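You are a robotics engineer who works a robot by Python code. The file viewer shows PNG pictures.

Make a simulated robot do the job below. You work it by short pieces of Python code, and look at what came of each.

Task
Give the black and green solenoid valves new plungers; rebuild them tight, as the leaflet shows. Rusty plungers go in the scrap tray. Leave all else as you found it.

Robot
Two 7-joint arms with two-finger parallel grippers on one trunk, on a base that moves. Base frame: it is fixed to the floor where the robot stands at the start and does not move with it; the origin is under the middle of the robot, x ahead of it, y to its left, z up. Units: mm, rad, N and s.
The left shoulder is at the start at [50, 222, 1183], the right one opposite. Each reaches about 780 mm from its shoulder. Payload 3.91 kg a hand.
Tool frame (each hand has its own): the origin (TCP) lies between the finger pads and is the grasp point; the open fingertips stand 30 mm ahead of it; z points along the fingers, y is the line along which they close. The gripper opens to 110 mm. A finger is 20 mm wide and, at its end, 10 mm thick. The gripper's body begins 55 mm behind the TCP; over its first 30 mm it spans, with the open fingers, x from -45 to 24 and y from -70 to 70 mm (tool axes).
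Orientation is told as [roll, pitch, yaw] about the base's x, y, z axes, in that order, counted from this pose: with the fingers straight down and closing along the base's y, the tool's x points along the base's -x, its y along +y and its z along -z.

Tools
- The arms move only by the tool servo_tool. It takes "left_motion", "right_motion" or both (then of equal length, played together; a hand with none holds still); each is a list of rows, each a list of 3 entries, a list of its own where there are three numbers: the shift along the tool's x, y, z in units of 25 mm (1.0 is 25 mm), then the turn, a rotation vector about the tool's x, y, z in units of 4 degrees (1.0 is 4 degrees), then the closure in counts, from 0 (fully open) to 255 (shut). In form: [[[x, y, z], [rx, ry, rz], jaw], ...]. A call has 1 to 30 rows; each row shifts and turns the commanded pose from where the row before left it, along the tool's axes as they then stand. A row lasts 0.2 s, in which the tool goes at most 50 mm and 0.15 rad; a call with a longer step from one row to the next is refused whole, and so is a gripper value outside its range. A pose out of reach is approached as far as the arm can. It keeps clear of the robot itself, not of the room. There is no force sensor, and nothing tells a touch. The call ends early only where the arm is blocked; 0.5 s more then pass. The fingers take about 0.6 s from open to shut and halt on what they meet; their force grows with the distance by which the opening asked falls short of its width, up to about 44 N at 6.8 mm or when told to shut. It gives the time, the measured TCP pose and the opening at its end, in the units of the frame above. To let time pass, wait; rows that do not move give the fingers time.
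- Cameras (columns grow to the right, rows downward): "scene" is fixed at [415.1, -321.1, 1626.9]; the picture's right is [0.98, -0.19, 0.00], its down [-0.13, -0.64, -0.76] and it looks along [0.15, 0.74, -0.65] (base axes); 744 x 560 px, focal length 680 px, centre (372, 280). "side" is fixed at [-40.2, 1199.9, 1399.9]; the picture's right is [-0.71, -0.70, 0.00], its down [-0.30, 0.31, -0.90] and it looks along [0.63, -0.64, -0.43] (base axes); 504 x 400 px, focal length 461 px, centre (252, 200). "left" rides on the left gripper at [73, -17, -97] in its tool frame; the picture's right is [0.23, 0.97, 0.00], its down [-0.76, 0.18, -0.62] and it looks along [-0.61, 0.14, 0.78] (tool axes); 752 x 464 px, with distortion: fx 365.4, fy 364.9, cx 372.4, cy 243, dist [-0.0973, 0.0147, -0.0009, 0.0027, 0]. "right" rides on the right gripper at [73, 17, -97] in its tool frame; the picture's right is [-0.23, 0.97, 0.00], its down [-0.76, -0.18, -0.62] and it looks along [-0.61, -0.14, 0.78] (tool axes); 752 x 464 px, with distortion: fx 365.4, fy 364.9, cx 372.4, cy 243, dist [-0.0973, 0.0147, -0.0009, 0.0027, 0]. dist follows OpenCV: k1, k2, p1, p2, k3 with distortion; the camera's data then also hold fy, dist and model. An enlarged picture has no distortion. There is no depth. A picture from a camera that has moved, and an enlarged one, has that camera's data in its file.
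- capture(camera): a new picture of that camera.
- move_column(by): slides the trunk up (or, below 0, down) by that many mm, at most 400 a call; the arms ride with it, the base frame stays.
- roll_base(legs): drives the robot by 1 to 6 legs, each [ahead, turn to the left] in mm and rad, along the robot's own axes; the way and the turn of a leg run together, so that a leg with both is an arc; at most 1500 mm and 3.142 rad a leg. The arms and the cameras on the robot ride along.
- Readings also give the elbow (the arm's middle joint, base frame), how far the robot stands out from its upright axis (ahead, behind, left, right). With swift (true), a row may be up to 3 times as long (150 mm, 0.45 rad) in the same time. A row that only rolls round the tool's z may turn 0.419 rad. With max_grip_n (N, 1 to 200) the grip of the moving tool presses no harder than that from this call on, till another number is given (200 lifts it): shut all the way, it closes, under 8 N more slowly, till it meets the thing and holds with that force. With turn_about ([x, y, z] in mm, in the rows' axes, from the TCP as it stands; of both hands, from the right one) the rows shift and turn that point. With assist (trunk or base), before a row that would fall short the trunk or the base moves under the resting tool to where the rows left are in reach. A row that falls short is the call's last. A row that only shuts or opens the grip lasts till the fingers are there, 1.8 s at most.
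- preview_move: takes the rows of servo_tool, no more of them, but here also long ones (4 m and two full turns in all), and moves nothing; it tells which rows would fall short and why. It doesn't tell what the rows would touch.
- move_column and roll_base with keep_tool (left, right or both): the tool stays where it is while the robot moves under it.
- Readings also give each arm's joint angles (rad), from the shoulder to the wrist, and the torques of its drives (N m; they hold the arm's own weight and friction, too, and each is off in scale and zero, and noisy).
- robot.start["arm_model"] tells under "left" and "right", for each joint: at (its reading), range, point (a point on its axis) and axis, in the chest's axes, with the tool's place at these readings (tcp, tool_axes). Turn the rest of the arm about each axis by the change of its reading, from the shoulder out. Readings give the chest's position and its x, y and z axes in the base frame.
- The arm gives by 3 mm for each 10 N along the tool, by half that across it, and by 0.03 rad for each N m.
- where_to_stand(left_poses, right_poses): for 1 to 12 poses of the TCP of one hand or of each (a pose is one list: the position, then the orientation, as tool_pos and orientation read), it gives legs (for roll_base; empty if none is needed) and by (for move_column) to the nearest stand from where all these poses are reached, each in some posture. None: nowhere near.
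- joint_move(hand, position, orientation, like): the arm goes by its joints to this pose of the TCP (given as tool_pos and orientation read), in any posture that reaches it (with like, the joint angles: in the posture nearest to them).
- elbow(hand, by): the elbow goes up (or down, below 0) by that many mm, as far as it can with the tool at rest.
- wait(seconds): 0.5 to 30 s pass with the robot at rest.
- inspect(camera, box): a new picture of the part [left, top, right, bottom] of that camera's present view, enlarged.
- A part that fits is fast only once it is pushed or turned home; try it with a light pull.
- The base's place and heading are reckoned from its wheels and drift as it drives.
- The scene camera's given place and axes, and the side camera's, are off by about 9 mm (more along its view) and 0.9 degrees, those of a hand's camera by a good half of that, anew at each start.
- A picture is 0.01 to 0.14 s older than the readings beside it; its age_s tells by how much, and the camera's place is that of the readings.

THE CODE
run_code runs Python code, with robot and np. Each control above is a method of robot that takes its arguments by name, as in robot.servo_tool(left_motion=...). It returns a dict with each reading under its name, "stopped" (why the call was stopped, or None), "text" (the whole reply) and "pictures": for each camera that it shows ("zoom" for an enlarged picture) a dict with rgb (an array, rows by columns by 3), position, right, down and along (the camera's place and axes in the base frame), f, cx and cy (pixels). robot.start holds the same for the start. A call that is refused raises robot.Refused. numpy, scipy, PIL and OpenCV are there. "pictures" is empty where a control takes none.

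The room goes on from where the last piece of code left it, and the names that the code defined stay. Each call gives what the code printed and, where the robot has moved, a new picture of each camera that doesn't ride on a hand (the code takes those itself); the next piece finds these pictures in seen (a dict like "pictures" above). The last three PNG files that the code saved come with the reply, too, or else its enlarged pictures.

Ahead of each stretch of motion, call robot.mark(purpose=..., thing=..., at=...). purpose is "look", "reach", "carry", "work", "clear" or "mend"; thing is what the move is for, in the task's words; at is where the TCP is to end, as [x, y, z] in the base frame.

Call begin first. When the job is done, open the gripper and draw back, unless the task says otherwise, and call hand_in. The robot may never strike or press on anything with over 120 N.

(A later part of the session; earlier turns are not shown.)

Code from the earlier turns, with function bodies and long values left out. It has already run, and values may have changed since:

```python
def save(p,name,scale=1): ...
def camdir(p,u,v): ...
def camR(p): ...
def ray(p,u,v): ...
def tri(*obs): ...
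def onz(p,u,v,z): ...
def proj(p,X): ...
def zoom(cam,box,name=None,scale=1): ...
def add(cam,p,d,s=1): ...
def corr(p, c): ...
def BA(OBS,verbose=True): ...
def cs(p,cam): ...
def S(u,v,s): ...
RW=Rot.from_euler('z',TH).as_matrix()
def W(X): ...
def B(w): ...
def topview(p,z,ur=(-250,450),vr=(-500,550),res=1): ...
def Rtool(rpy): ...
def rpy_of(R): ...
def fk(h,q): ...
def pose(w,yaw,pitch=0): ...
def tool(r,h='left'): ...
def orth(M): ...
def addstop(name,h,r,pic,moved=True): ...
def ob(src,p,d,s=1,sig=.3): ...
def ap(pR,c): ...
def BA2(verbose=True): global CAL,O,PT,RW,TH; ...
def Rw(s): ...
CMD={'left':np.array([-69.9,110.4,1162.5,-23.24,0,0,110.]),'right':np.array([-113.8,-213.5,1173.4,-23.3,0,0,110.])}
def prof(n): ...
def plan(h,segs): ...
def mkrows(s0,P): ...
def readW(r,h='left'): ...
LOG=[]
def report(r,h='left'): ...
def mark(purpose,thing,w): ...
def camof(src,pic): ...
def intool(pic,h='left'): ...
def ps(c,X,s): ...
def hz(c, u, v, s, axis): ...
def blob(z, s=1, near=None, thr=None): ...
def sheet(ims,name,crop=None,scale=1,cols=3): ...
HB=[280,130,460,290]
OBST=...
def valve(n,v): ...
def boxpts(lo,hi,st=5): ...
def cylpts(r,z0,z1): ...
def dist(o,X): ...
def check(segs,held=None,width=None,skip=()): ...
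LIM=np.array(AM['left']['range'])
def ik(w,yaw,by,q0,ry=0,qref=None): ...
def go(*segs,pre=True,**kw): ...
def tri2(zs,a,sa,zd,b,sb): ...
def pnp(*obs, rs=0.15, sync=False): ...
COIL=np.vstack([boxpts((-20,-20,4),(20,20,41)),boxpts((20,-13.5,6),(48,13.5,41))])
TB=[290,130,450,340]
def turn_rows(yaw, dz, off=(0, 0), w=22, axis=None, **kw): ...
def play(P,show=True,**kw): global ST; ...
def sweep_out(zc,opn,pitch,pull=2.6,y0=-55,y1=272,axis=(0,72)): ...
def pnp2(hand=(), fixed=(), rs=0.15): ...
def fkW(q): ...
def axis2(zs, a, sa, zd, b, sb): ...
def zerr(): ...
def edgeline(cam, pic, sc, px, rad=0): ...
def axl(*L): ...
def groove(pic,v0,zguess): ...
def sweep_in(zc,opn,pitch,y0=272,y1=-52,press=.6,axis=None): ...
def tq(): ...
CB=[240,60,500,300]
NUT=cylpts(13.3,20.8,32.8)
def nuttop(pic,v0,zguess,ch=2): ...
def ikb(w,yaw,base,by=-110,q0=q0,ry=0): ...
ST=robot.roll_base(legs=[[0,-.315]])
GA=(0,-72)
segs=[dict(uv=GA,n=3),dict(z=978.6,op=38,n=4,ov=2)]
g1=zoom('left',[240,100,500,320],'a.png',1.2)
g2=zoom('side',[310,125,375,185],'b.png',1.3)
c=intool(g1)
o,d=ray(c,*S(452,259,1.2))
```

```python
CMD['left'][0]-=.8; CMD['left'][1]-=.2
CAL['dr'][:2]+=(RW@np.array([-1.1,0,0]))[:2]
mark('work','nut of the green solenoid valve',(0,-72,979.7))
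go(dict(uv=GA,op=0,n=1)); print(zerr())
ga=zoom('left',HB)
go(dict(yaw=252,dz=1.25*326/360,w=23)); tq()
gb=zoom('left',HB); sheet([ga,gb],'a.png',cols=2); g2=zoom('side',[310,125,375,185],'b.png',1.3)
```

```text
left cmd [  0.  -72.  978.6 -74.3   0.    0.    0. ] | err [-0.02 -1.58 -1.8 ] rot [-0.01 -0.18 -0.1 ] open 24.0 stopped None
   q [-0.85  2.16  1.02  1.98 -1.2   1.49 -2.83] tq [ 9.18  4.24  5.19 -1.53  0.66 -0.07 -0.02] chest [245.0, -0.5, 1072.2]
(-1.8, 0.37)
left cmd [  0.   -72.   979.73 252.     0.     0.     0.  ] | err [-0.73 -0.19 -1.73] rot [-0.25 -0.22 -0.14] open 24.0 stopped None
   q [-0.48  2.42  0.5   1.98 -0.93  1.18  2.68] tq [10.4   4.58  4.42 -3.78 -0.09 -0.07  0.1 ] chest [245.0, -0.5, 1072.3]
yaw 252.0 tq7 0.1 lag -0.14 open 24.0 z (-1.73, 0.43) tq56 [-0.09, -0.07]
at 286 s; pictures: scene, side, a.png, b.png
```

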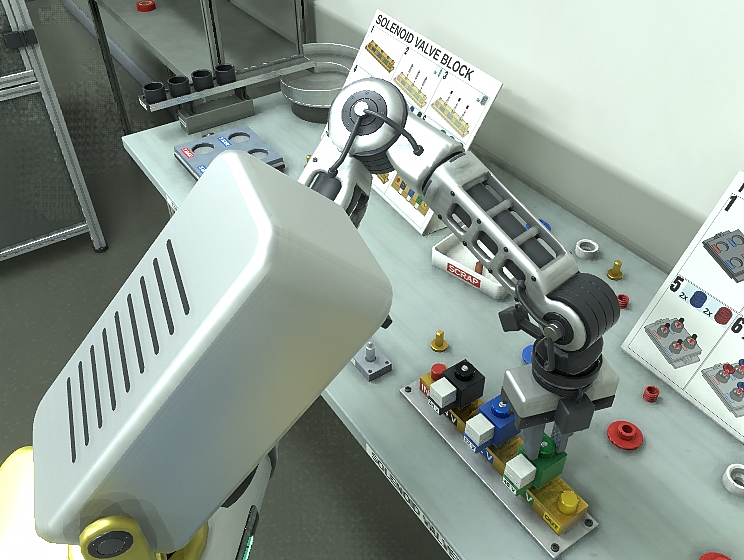

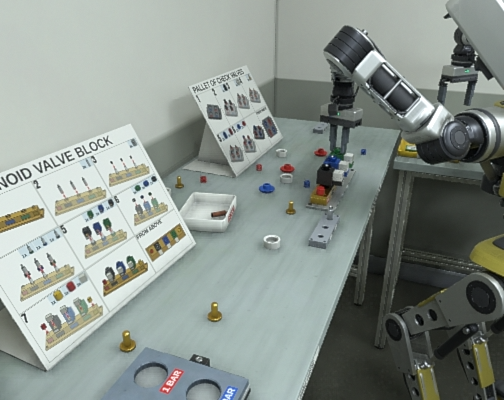

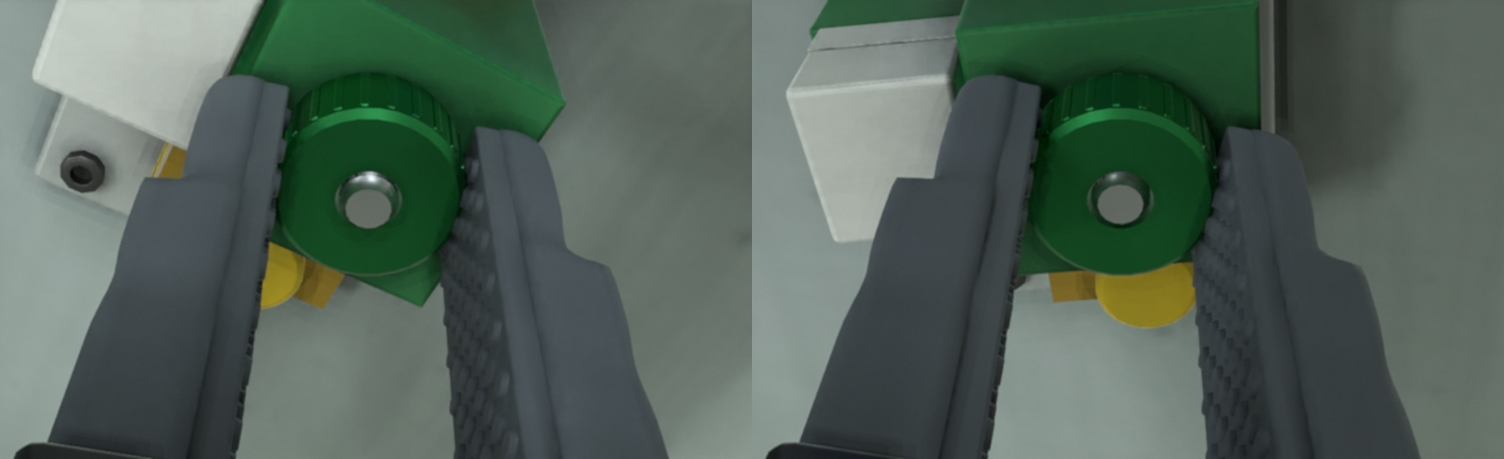

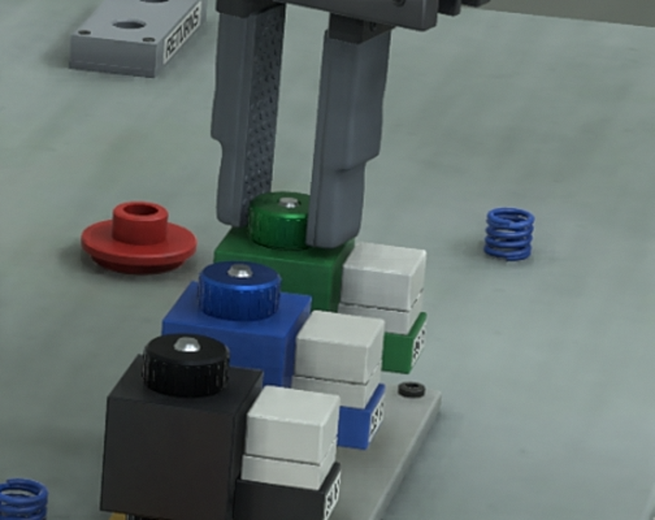

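```python
def sw_out(zc,opn,pitch,y0=-72,y1=252,pull=0):
    go(dict(op=opn,z=zc,n=2),dict(yaw=y0,w=23),dict(uv=GA,n=6,ov=6),dict(op=0,n=1),show=False)
    e0=np.mean(zerr()); op=ST['left_opening']; a=zoom('left',TB)
    segs=[dict(yaw=y1,dz=pitch*(y1-y0)/360,w=23)]
    if pull: segs.append(dict(dz=pull,n=5,ov=5))
    go(*segs,show=False)
    e1=np.mean(zerr()); print('z errs',round(e0,2),round(e1,2),'open',op,ST['left_opening'],'tq',ST['left_joint torques'],'q',ST['left_joint angles'])
    return a,zoom('left',TB)
mark('work','nut of the green solenoid valve',(0,-72,983.2))
ims=[]
for k in (1,2,3):
    ims+=sw_out(978.7+1.125*k,36,1.25)
sheet(ims,'a.png',scale=.8,cols=6); g3=zoom('side',[310,125,375,185],'b.png',1.3)
```

```text
z errs -0.68 -1.13 open 24.1 24.0 tq [9.44, 4.48, 4.12, -3.67, -0.1, -0.1, 0.01] q [-0.487, 2.414, 0.508, 1.977, -0.927, 1.185, 2.684]
z errs -0.64 0.56 open 24.8 24.8 tq [8.9, 4.5, 4.08, -4.29, -0.36, -0.22, 0.1] q [-0.49, 2.409, 0.52, 1.97, -0.925, 1.206, 2.681]
z errs -1.06 -0.92 open 24.8 24.8 tq [9.72, 4.65, 4.1, -3.34, -0.22, -0.15, 0.09] q [-0.489, 2.403, 0.52, 1.976, -0.93, 1.201, 2.681]
at 313 s; pictures: scene, side, b.png
```

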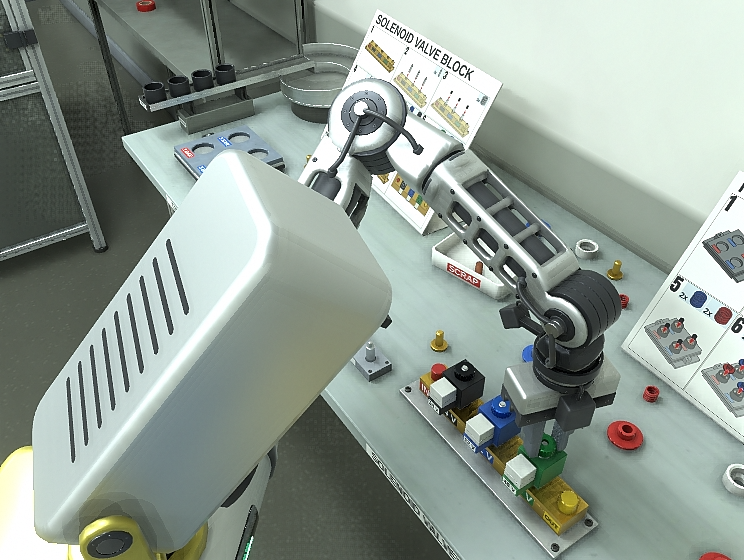

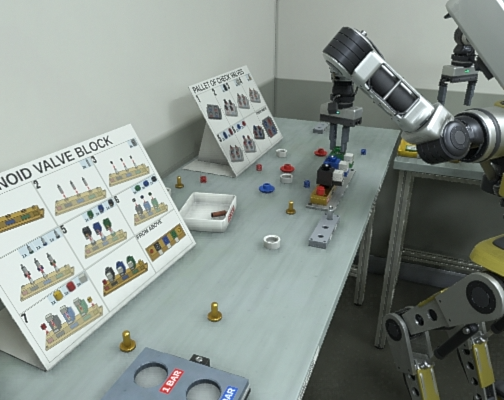

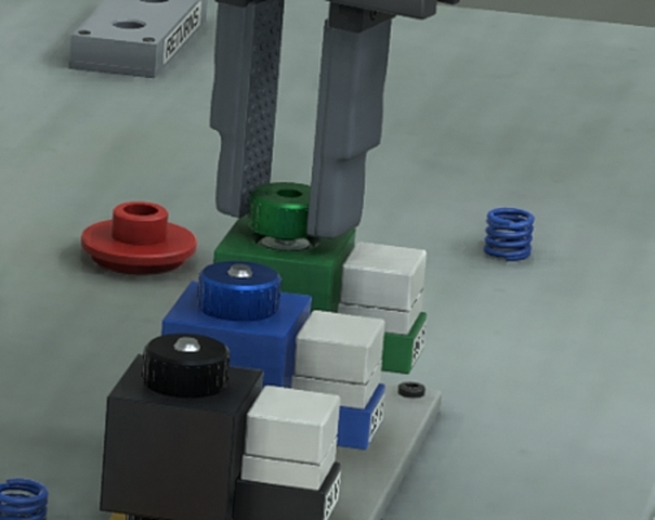

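```python
mark('work','nut of the green solenoid valve',(0,-72,986.4))
ims=sw_out(983.2,36,1.25,y0=-72,y1=113,pull=2.6); print(CMD['left'])
sheet(ims,'a.png',cols=2); g3=zoom('side',[310,125,375,185],'b.png',1.3)
del OBST['gnut']
for yw in (0,30,60,90):
    print(yw); check([dict(z=1012,n=4),dict(uv=(-95,-15),yaw=yw,ov=1),dict(z=893.3,ov=2)],held=NUT,width=26)
```

```text
z errs -0.34 0.39 open 24.3 24.3 tq [9.62, 4.81, 4.8, -3.13, 0.01, 0.13, -0.02] q [-0.579, 2.299, 0.682, 1.97, -1.03, 1.319, 0.332]
[  0.   -72.   986.44 113.     0.     0.     0.  ]
0
rows 24 max step 35.9 8.1 near: {('held', 'gcoil'): 9.3, ('body', 'bplug'): 4.7, ('body', 'gplug'): 4.7, ('body', 'kplug'): 5.9}
30
rows 21 max step 35.9 7.5 near: {('held', 'gcoil'): 9.3, ('body', 'bplug'): 4.3, ('body', 'gcoil'): 3.0, ('body', 'gplug'): 4.3}
60
rows 17 max step 35.9 7.6 near: {('held', 'gcoil'): 9.3, ('body', 'bnut'): 2.7, ('body', 'bcoil'): 2.8, ('body', 'bplug'): 4.3, ('body', 'gplug'): 4.3}
90
rows 13 max step 35.9 7.0 near: {('held', 'gcoil'): 9.3, ('body', 'bnut'): 11.8, ('body', 'bcoil'): 5.7, ('body', 'bplug'): 4.3}
at 321 s; pictures: scene, side, a.png, b.png
```

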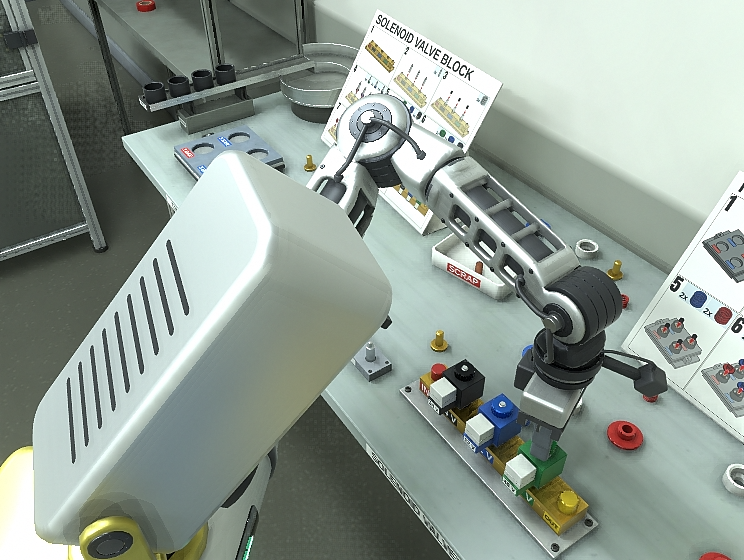

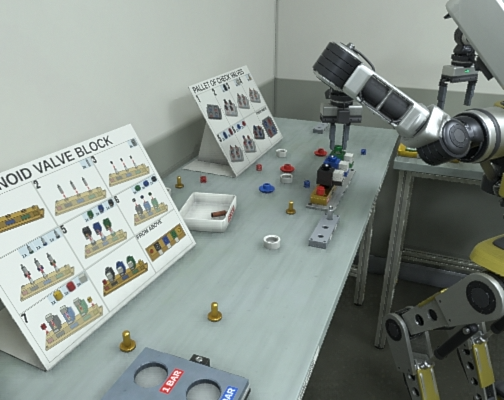

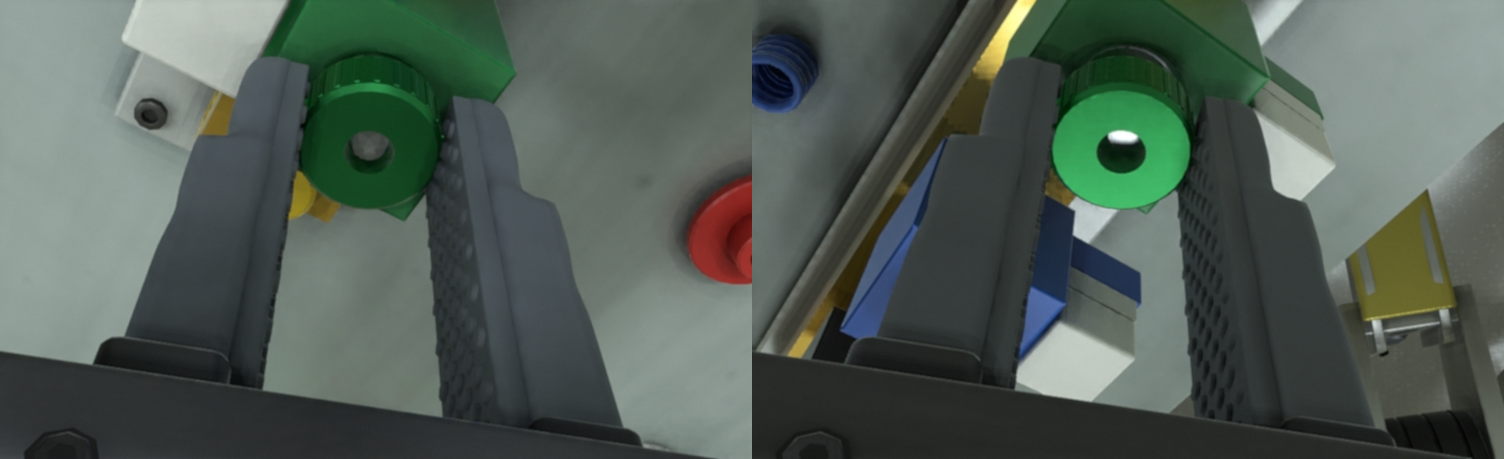

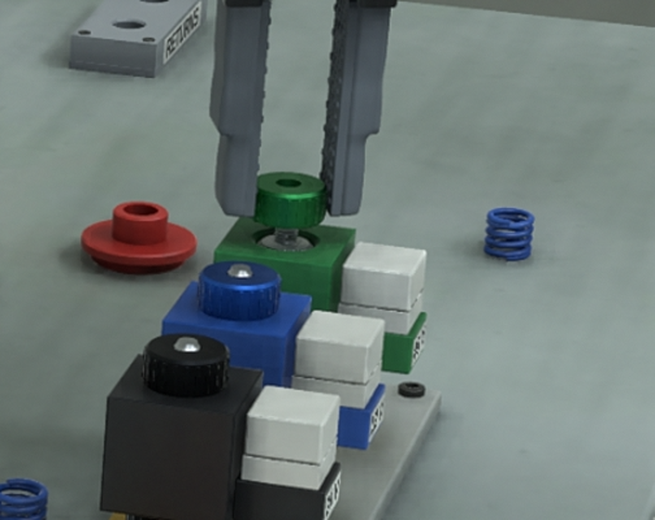

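```python
NP=(-98,-18)
print(ikb((*NP,894),0,(242.6,-.1,-.318))[1:])
segs=[dict(z=1012,n=4),dict(uv=NP,yaw=0,ov=1),dict(z=925,n=9,ov=9)]
check(segs,held=NUT,width=26)
P=plan('left',segs); print(P[:,:4].round(0))
```

```text
(np.float64(0.001294330606791705), np.float64(0.056185501432260754))
rows 20 max step 16.6 8.1 near: {('held', 'gcoil'): 9.3}
[[   0.  -72.  989.  113.]
 [   0.  -72.  999.  113.]
 [   0.  -72. 1010.  113.]
 [  -1.  -72. 1012.  112.]
 [  -4.  -70. 1012.  108.]
 [ -11.  -66. 1012.  101.]
 [ -18.  -62. 1012.   93.]
 [ -25.  -58. 1012.   85.]
 [ -32.  -55. 1012.   77.]
 [ -39.  -51. 1012.   69.]
 [ -46.  -47. 1012.   61.]
 [ -53.  -43. 1011.   52.]
 [ -60.  -39. 1003.   44.]
 [ -67.  -35.  990.   36.]
 [ -74.  -31.  976.   28.]
 [ -81.  -28.  961.   20.]
 [ -88.  -24.  947.   12.]
 [ -94.  -20.  934.    5.]
 [ -97.  -18.  926.    1.]
 [ -98.  -18.  925.    0.]]
at 321 s; pictures: none, as the robot has not moved
```

```python
NP=(-98,-24)
print(ikb((*NP,894),0,(242.6,-.1,-.318))[1:])
segs=[dict(z=1012,n=4),dict(uv=NP,yaw=0,ov=1),dict(z=899,n=10,ov=7)]
check(segs,held=NUT,width=26)
mark('carry','nut of the green solenoid valve',(*NP,894.3))
go(*segs)
g4=zoom('scene',[420,440,540,545],'a.png',1.2); g5=zoom('side',[335,165,395,215],'b.png',1.2); g6=zoom('left',[200,60,520,330],'c.png')
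```

```text
(np.float64(0.0011204946766557474), np.float64(0.07074445716817568))
rows 23 max step 17.9 8.1 near: {('held', 'gcoil'): 9.3, ('body', 'bplug'): 11.2, ('body', 'gplug'): 11.2}
left cmd [-98. -24. 899.   0.   0.   0.   0.] | err [ 0.69 -0.11 -0.5 ] rot [ 0.06 -0.06 -0.14] open 24.3 stopped None
   q [-0.81  2.08  0.81  2.45 -1.39  1.27 -1.2 ] tq [ 7.57  3.45  4.03 -0.86 -0.09 -0.01  0.07] chest [244.2, -0.1, 1072.9]
at 326 s; pictures: scene, side, a.png, b.png, c.png
```

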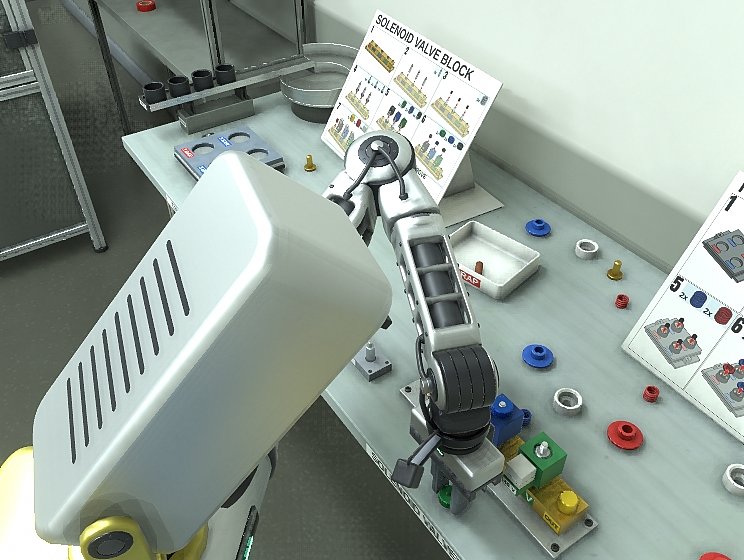

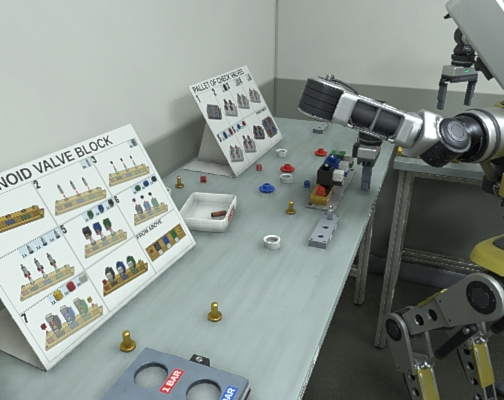

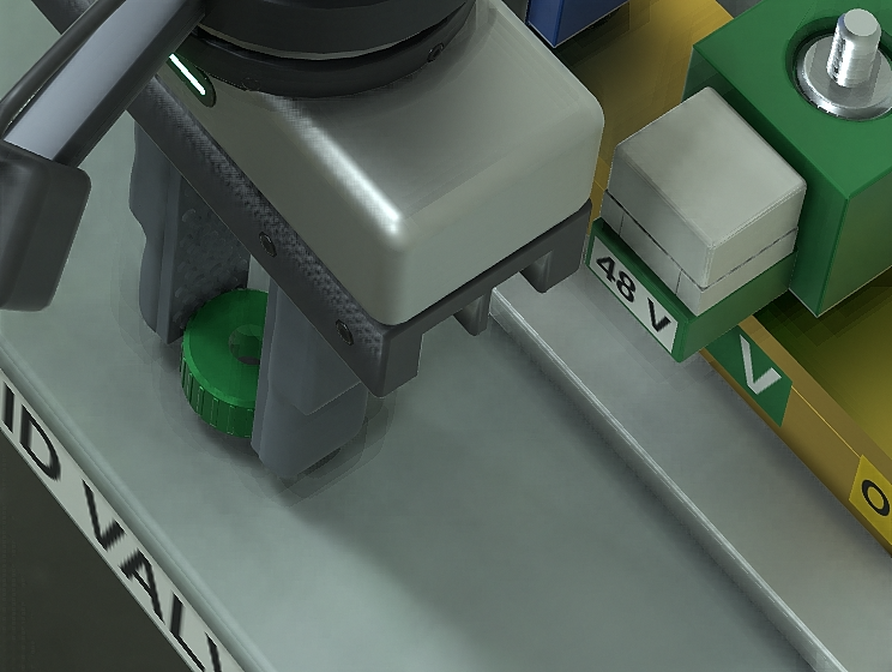

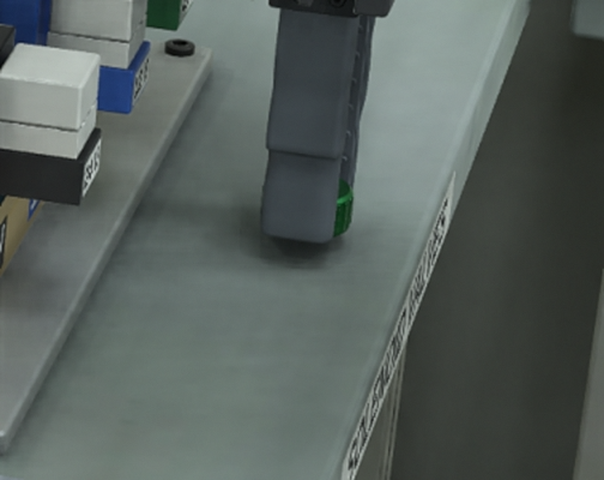

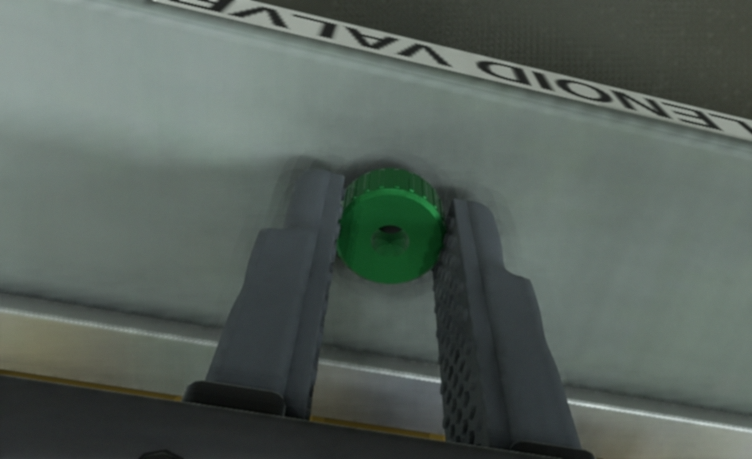

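```python
g7=zoom('scene',[490,425,590,515],'c.png',1.2)
go(dict(z=894.2,n=2)); print(zerr())
mark('clear','nut of the green solenoid valve',(*NP,930))
go(dict(op=44,n=1),show=False)
OBST['pnut']=('c',NP,13.5,873)
segs=[dict(z=1000,n=6),dict(uv=GA,op=56,n=6,ov=2)]
check(segs)
mark('reach','coil of the green solenoid valve',(0,-72,950))
go(*segs)
g8=zoom('left',CB,'a.png',1.4); g9=zoom('side',[310,125,375,185],'b.png',1.3)
```

```text
left cmd [-98.  -24.  894.2   0.    0.    0.    0. ] | err [-0.57 -1.53  0.4 ] rot [ 0.06 -0.06 -0.14] open 24.3 stopped None
   q [-0.82  2.09  0.8   2.45 -1.41  1.25 -1.19] tq [ 7.61  3.2   3.93 -0.88  0.04  0.11 -0.01] chest [244.1, -0.1, 1072.9]
(0.4, 1.27)
rows 10 max step 33.0 0.0 near: {('fing', 'pnut'): 8.6, ('body', 'bplug'): 8.5, ('body', 'gplug'): 8.5}
left cmd [   0.  -72. 1000.    0.    0.    0.   56.] | err [ 0.77  1.02 -0.1 ] rot [ 0.06 -0.17 -0.08] open 55.1 stopped None
   q [-0.73  2.21  0.93  1.95 -1.11  1.48 -1.58] tq [ 9.2   4.19  5.1  -2.24 -0.05  0.03  0.07] chest [244.1, -0.2, 1072.3]
at 330 s; pictures: scene, side, c.png, a.png, b.png
```

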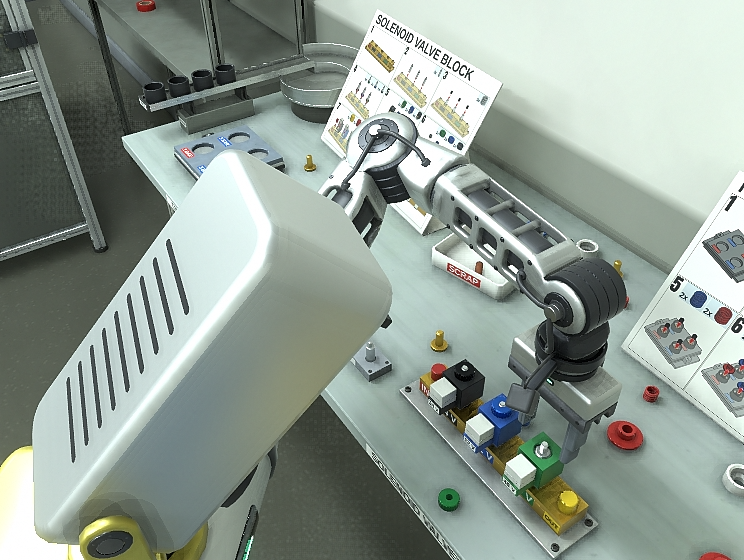

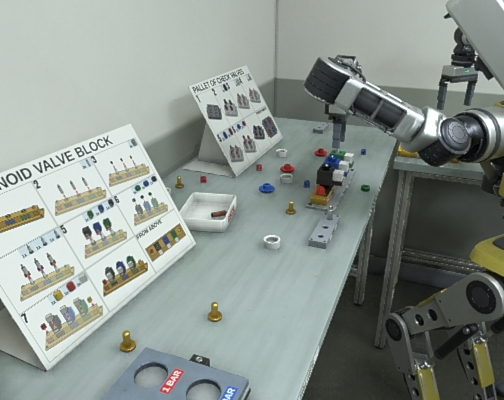

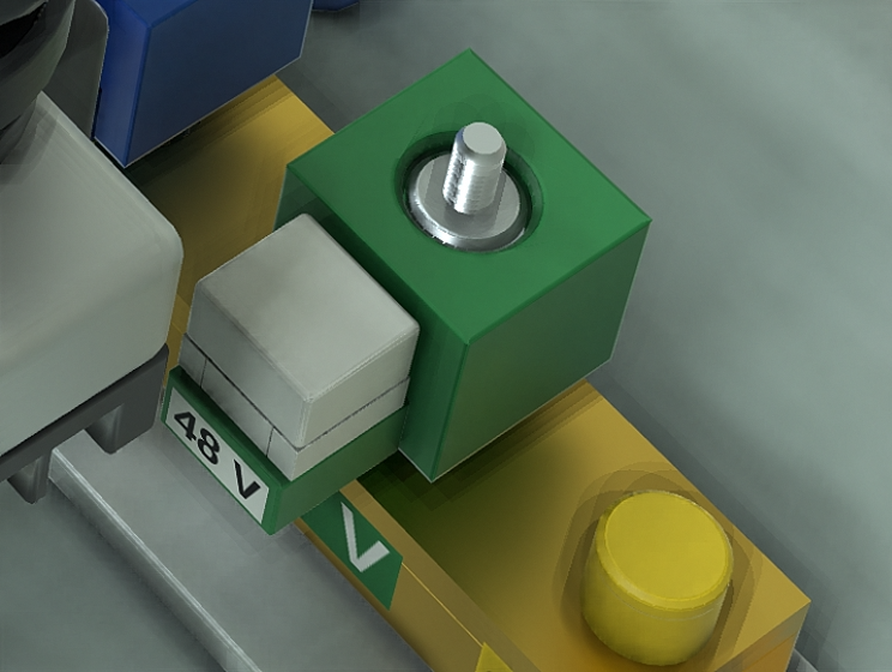

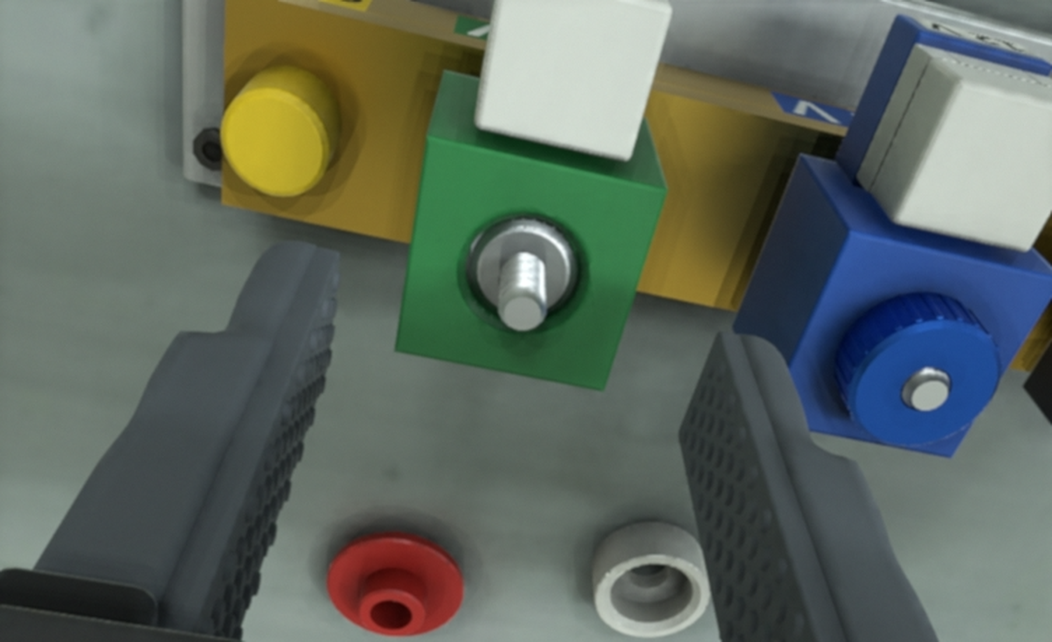

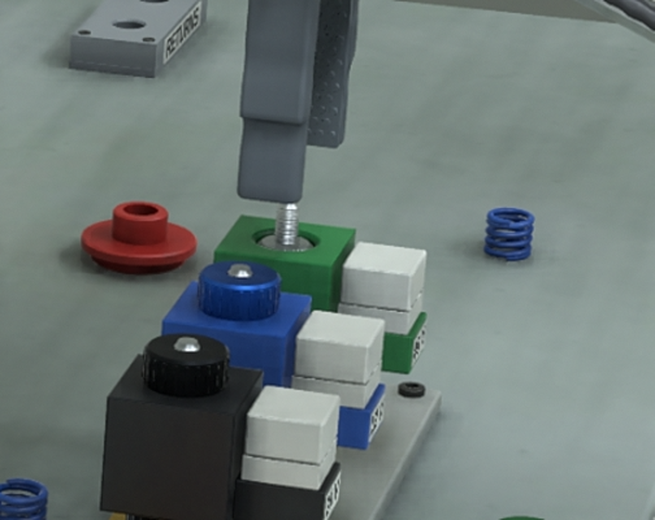

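```python
c=camof('scene',g7)
C4=np.array([onz(c,*S(*p,1.2),945.5) for p in [(470,48),(651,220),(469,344),(287,167)]]); print(C4,C4.mean(0))
d=C4[1]-C4[2]+C4[0]-C4[3]; e=C4[0]-C4[1]+C4[3]-C4[2]; print(np.degrees(np.arctan2(d[1],d[0])),np.degrees(np.arctan2(-e[0],e[1])))
s=pnp2(hand=[(g8,1.4,{'gS':(522,313),'bS':(928,392),(-19.9,20,945.5):(1052,270),(-19.9,-20,945.5):(849,230),(20,20,945.5):(951,456),'yel':(276,147)})])
```

```text
[[ 20.25 -52.13 945.5 ]
 [ 20.08 -91.83 945.5 ]
 [-19.54 -92.07 945.5 ]
 [-20.07 -52.45 945.5 ]] [  0.18 -72.12 945.5 ]
0.40263273153452966 0.25637340700341493
true [  -0.43  -72.36 1002.7    -0.38    0.15   -0.07] off [-0.43 -0.36  2.7  -0.38  0.15 -0.07] res [0.31 0.21 1.27 0.41 0.54 0.13]
at 330 s; pictures: none, as the robot has not moved
```

```python
segs=[dict(z=950,uv=(0.2,-71.9),op=53,n=5)]
check(segs)
go(*segs,show=False); go(dict(op=0,n=1)); g10=zoom('left',CB)
CP=(-73,-86)
mark('carry','coil of the green solenoid valve',(*CP,902.7))
go(dict(z=1012,n=7))
g11=zoom('left',CB); sheet([g10,g11],'a.png',cols=2); g12=zoom('side',[310,115,375,185],'b.png',1.3); g13=zoom('scene',[490,385,600,515],'c.png',1.2)
```

```text
rows 5 max step 19.3 0.0 near: {('fing', 'gcoil'): 6.4, ('fing', 'bcoil'): 8.4, ('fing', 'yel'): 8.6}
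left cmd [  0.2 -71.9 950.    0.    0.    0.    0. ] | err [ 0.2   0.32 -1.3 ] rot [-0.17  0.   -0.14] open 39.6 stopped None
   q [-0.82  2.19  0.89  2.   -1.21  1.38 -1.55] tq [ 9.25  4.18  5.09 -2.    0.    0.1   0.03] chest [244.7, -0.5, 1071.7]
left cmd [   0.2  -71.9 1012.     0.     0.     0.     0. ] | err [-0.19  0.16 -0.6 ] rot [-0.17  0.   -0.14] open 39.6 stopped None
   q [-0.7   2.21  0.94  1.94 -1.09  1.51 -1.59] tq [10.05  3.72  5.37 -2.59  0.01  0.06  0.08] chest [244.8, -0.5, 1071.7]
at 334 s; pictures: scene, side, a.png, b.png, c.png
```

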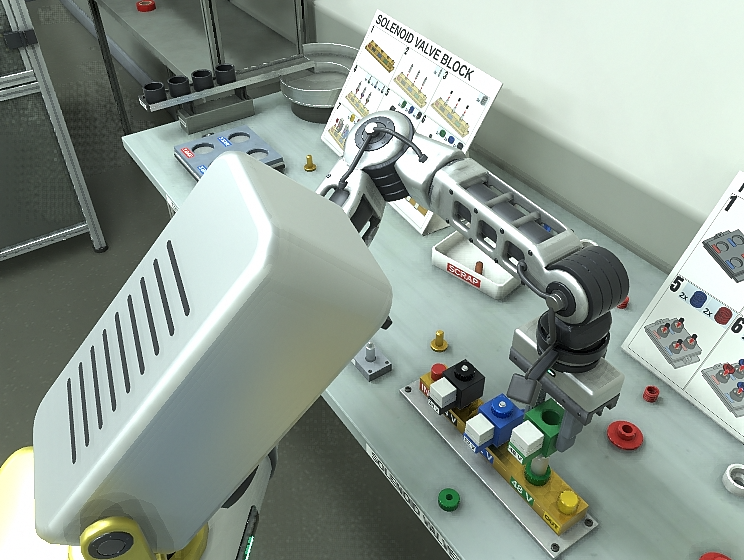

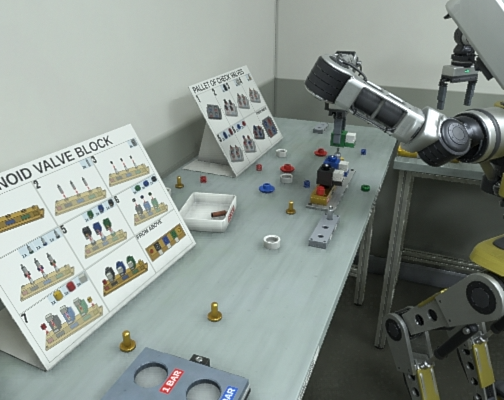

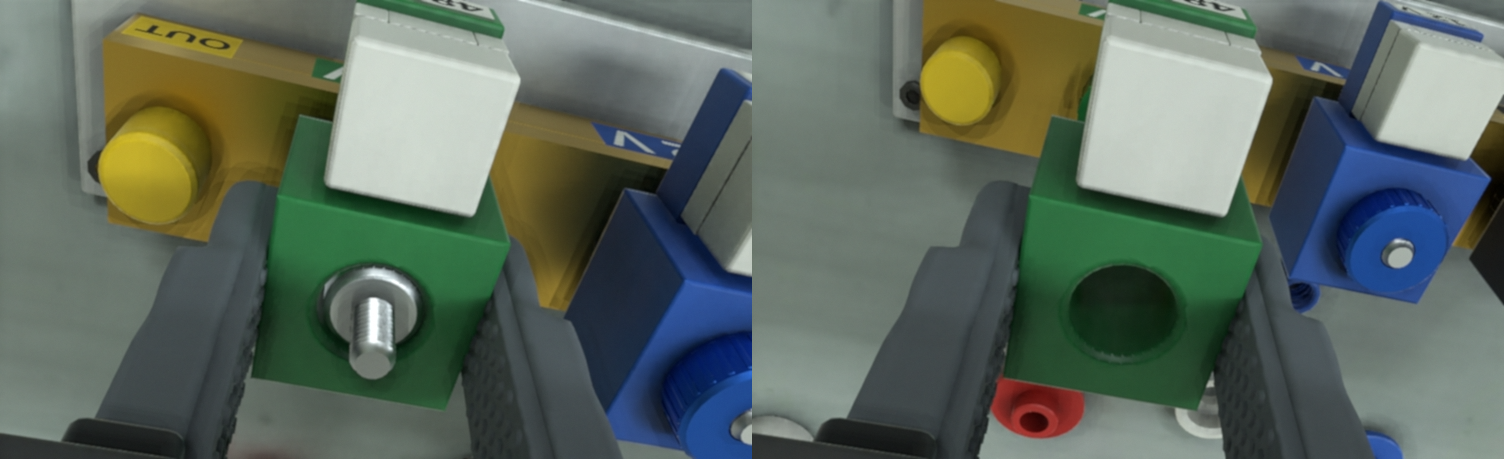

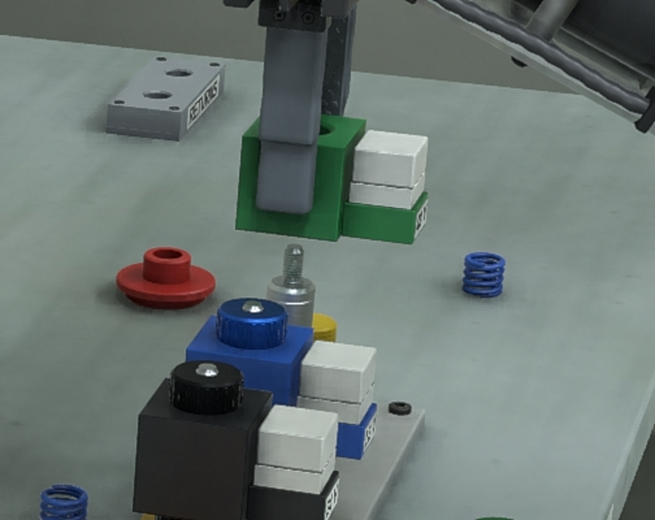

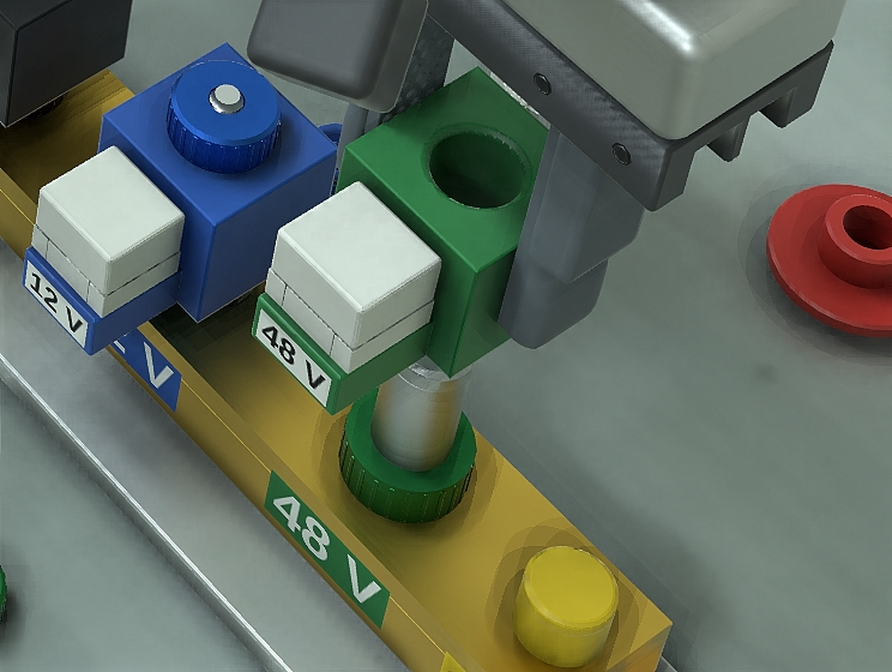

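```python
for k in ('gcoil','gplug'): OBST.pop(k,None)
OBST['gtube']=('c',GA,9.4,960); OBST['gcollar']=('c',GA,15,908.5)
segs=[dict(uv=CP,n=5),dict(z=908,n=7,ov=1),dict(z=902.4,n=3,ov=1)]
check(segs,held=COIL,width=40)
go(*segs); print(zerr())
SGB=[305,125,385,200]
g14=zoom('side',SGB,'b.png',1.6); g15=zoom('scene',[440,440,590,555],'c.png',1.3)
print('groove',groove(g14,-72,939.2))
```

```text
rows 13 max step 28.7 0.0 near: {('held', 'gtube'): 11.0, ('held', 'plate'): 9.0}
left cmd [-73.  -86.  902.4   0.    0.    0.    0. ] | err [ 1.24 -0.78 -0.3 ] rot [-0.17  0.   -0.14] open 39.6 stopped None
   q [-0.9   2.31  0.87  2.21 -1.3   1.19 -1.25] tq [ 9.21  2.58  4.84 -1.73  0.08  0.11 -0.01] chest [244.2, -0.9, 1073.6]
(-0.3, 0.28)
groove 939.11
at 337 s; pictures: scene, side, b.png, c.png
```

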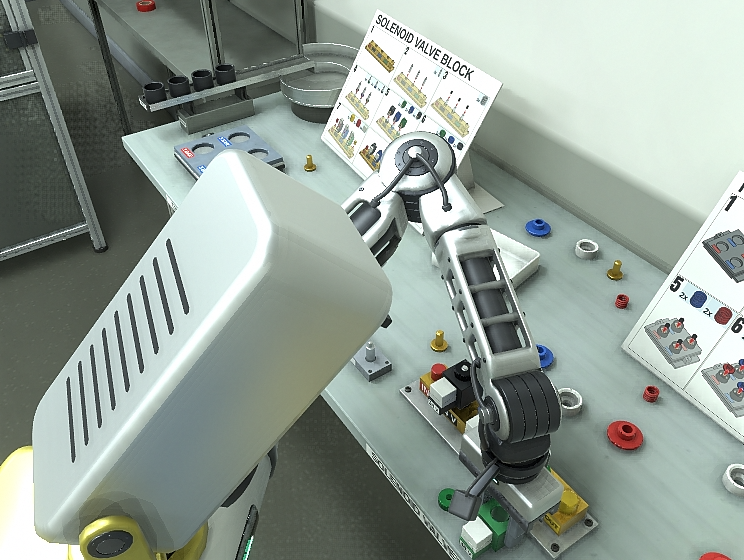

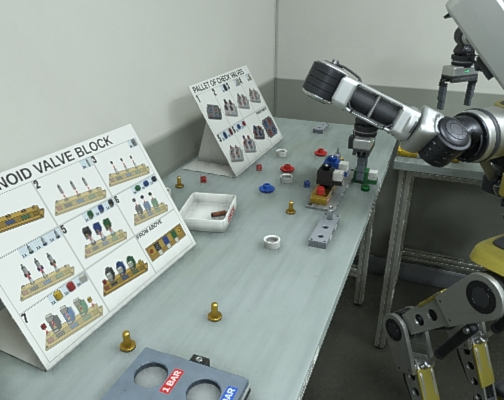

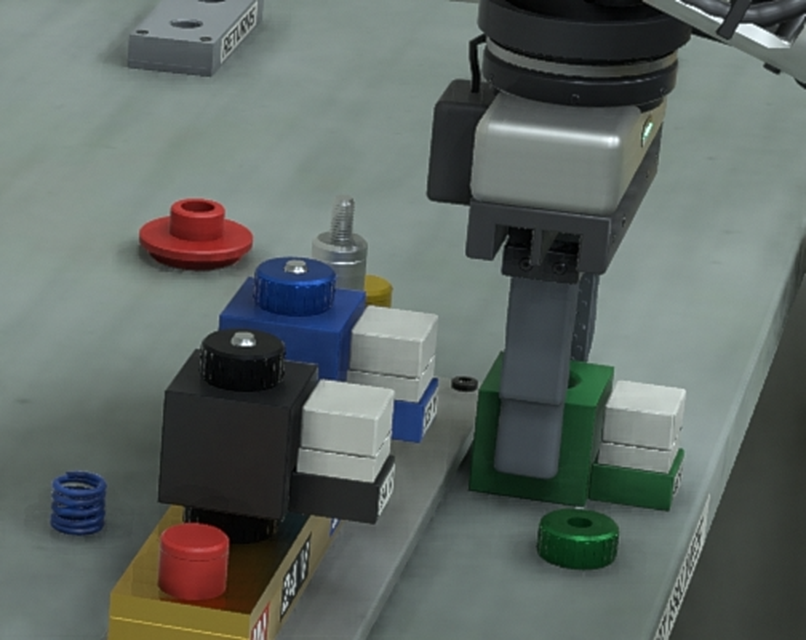

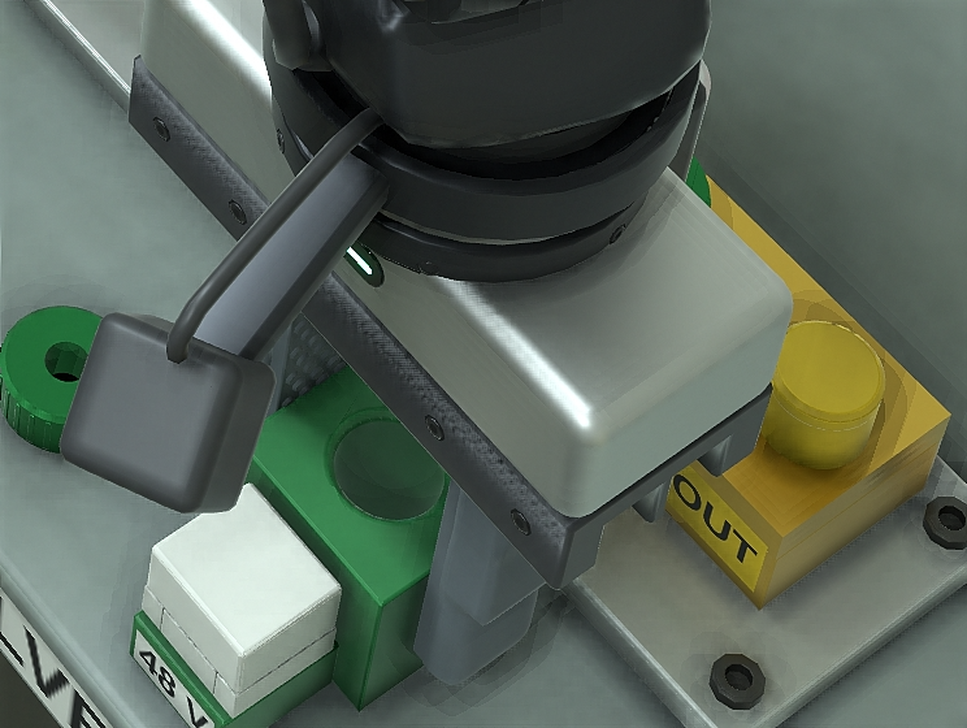

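```python
g0=939.11
mark('clear','coil of the green solenoid valve',(*CP,940))
go(dict(op=56,n=1),show=False)
OBST['pcoil']=('b',(CP[0]-48,CP[1]-20,861),(CP[0]+20,CP[1]+20,898.5))
segs=[dict(z=1000,n=6),dict(uv=GA,yaw=-72,op=46,ov=2)]
check(segs)
mark('reach','tube of the green solenoid valve',(0,-72,927.5))
go(*segs)
g16=zoom('left',[230,60,510,300],'a.png',1.4); g17=zoom('side',[310,125,375,185],'b.png',1.3); g18=zoom('scene',[430,470,530,560],'c.png',1)
```

```text
rows 16 max step 29.5 8.0 near: {('fing', 'pcoil'): 8.0, ('fing', 'gtube'): 10.0}
left cmd [   0.  -72. 1000.  -72.    0.    0.   46.] | err [ 0.3  -0.08 -0.4 ] rot [-0.33 -0.11 -0.28] open 47.4 stopped None
   q [-0.84  2.16  1.08  1.95 -1.16  1.56 -2.81] tq [ 8.96  3.65  5.35 -2.29 -0.11  0.01  0.01] chest [243.7, 0.8, 1071.3]
at 341 s; pictures: scene, side, a.png, b.png, c.png
```

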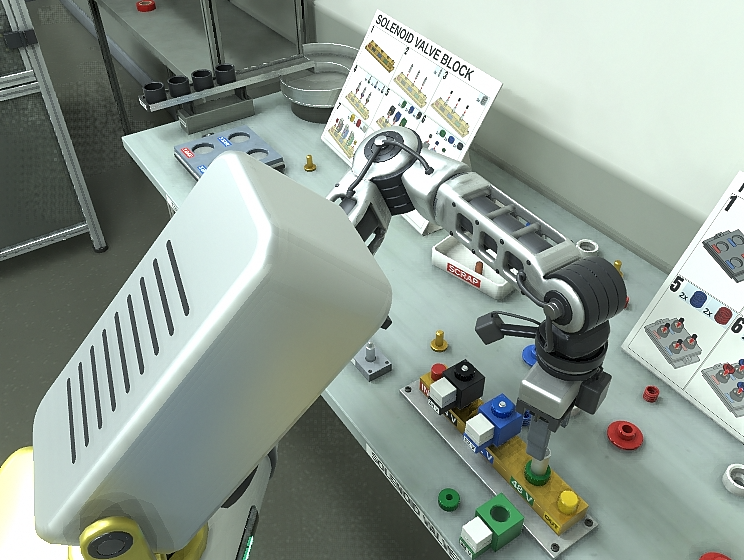

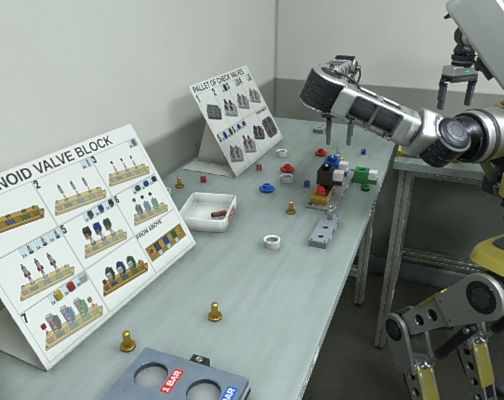

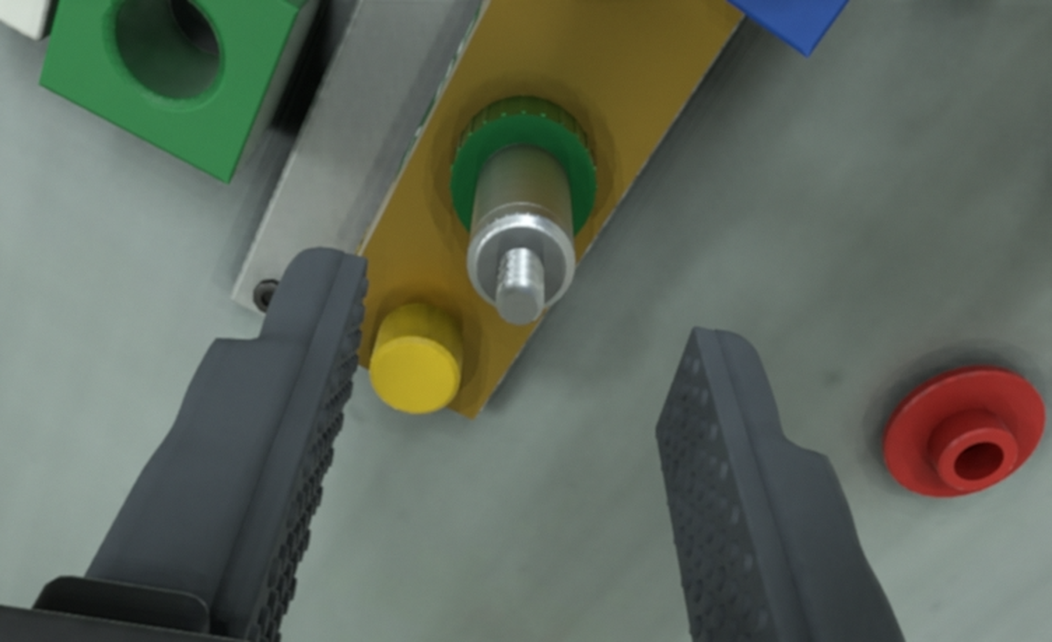

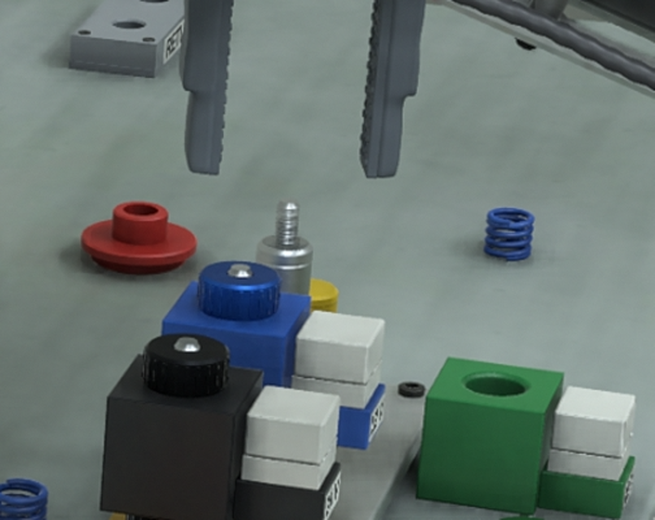

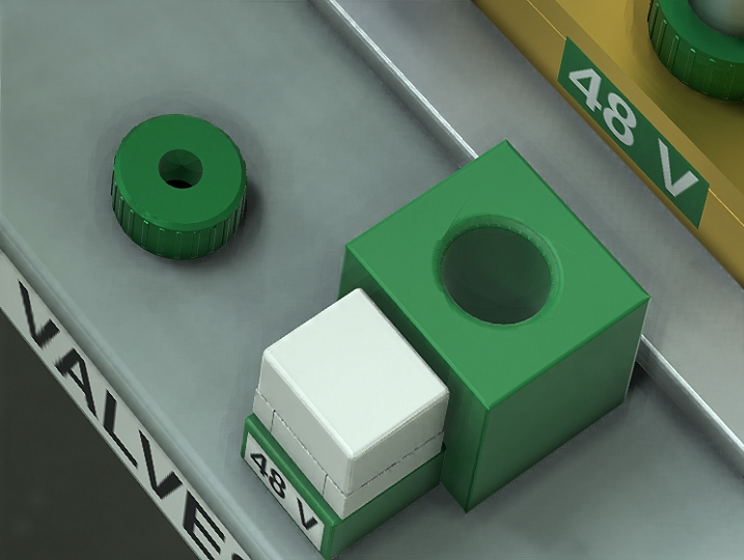

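```python
s=pnp2(hand=[(g16,1.4,{'gS':(520,305),(20,-20,945.5):(808,55),'yel':(415,375),(0,-72,944):(521,262)})],fixed=[('side',g17,1.3,{(1,1):(218,174),(1,-1):(366,177)})])
segs=[dict(z=927.6,op=42,n=6)]
check(segs); go(*segs)
g19=zoom('left',TB,'a.png',1.3); g20=zoom('side',[310,125,375,185],'b.png',1.3); g21=zoom('scene',[490,425,590,515],'c.png',1.2)
```

```text
true [   1.02  -72.72 1001.51  -72.3    -0.07   -0.49] off [ 1.02 -0.72  1.51 -0.3  -0.07 -0.49] res [0.21 0.17 0.41 0.16 0.26 0.31]
rows 6 max step 21.9 0.0 near: {('fing', 'gtube'): 11.6, ('fing', 'gcollar'): 6.1, ('fing', 'block'): 3.1}
left cmd [  0.  -72.  927.6 -72.    0.    0.   42. ] | err [ 1.86 -1.51  0.  ] rot [-0.16 -0.05 -0.05] open 41.7 stopped None
   q [-0.9   2.18  0.92  2.01 -1.27  1.35 -2.78] tq [ 9.29  3.66  5.21 -1.82 -0.05  0.04  0.01] chest [243.7, 0.8, 1071.2]
at 342 s; pictures: scene, side, a.png, b.png, c.png
```

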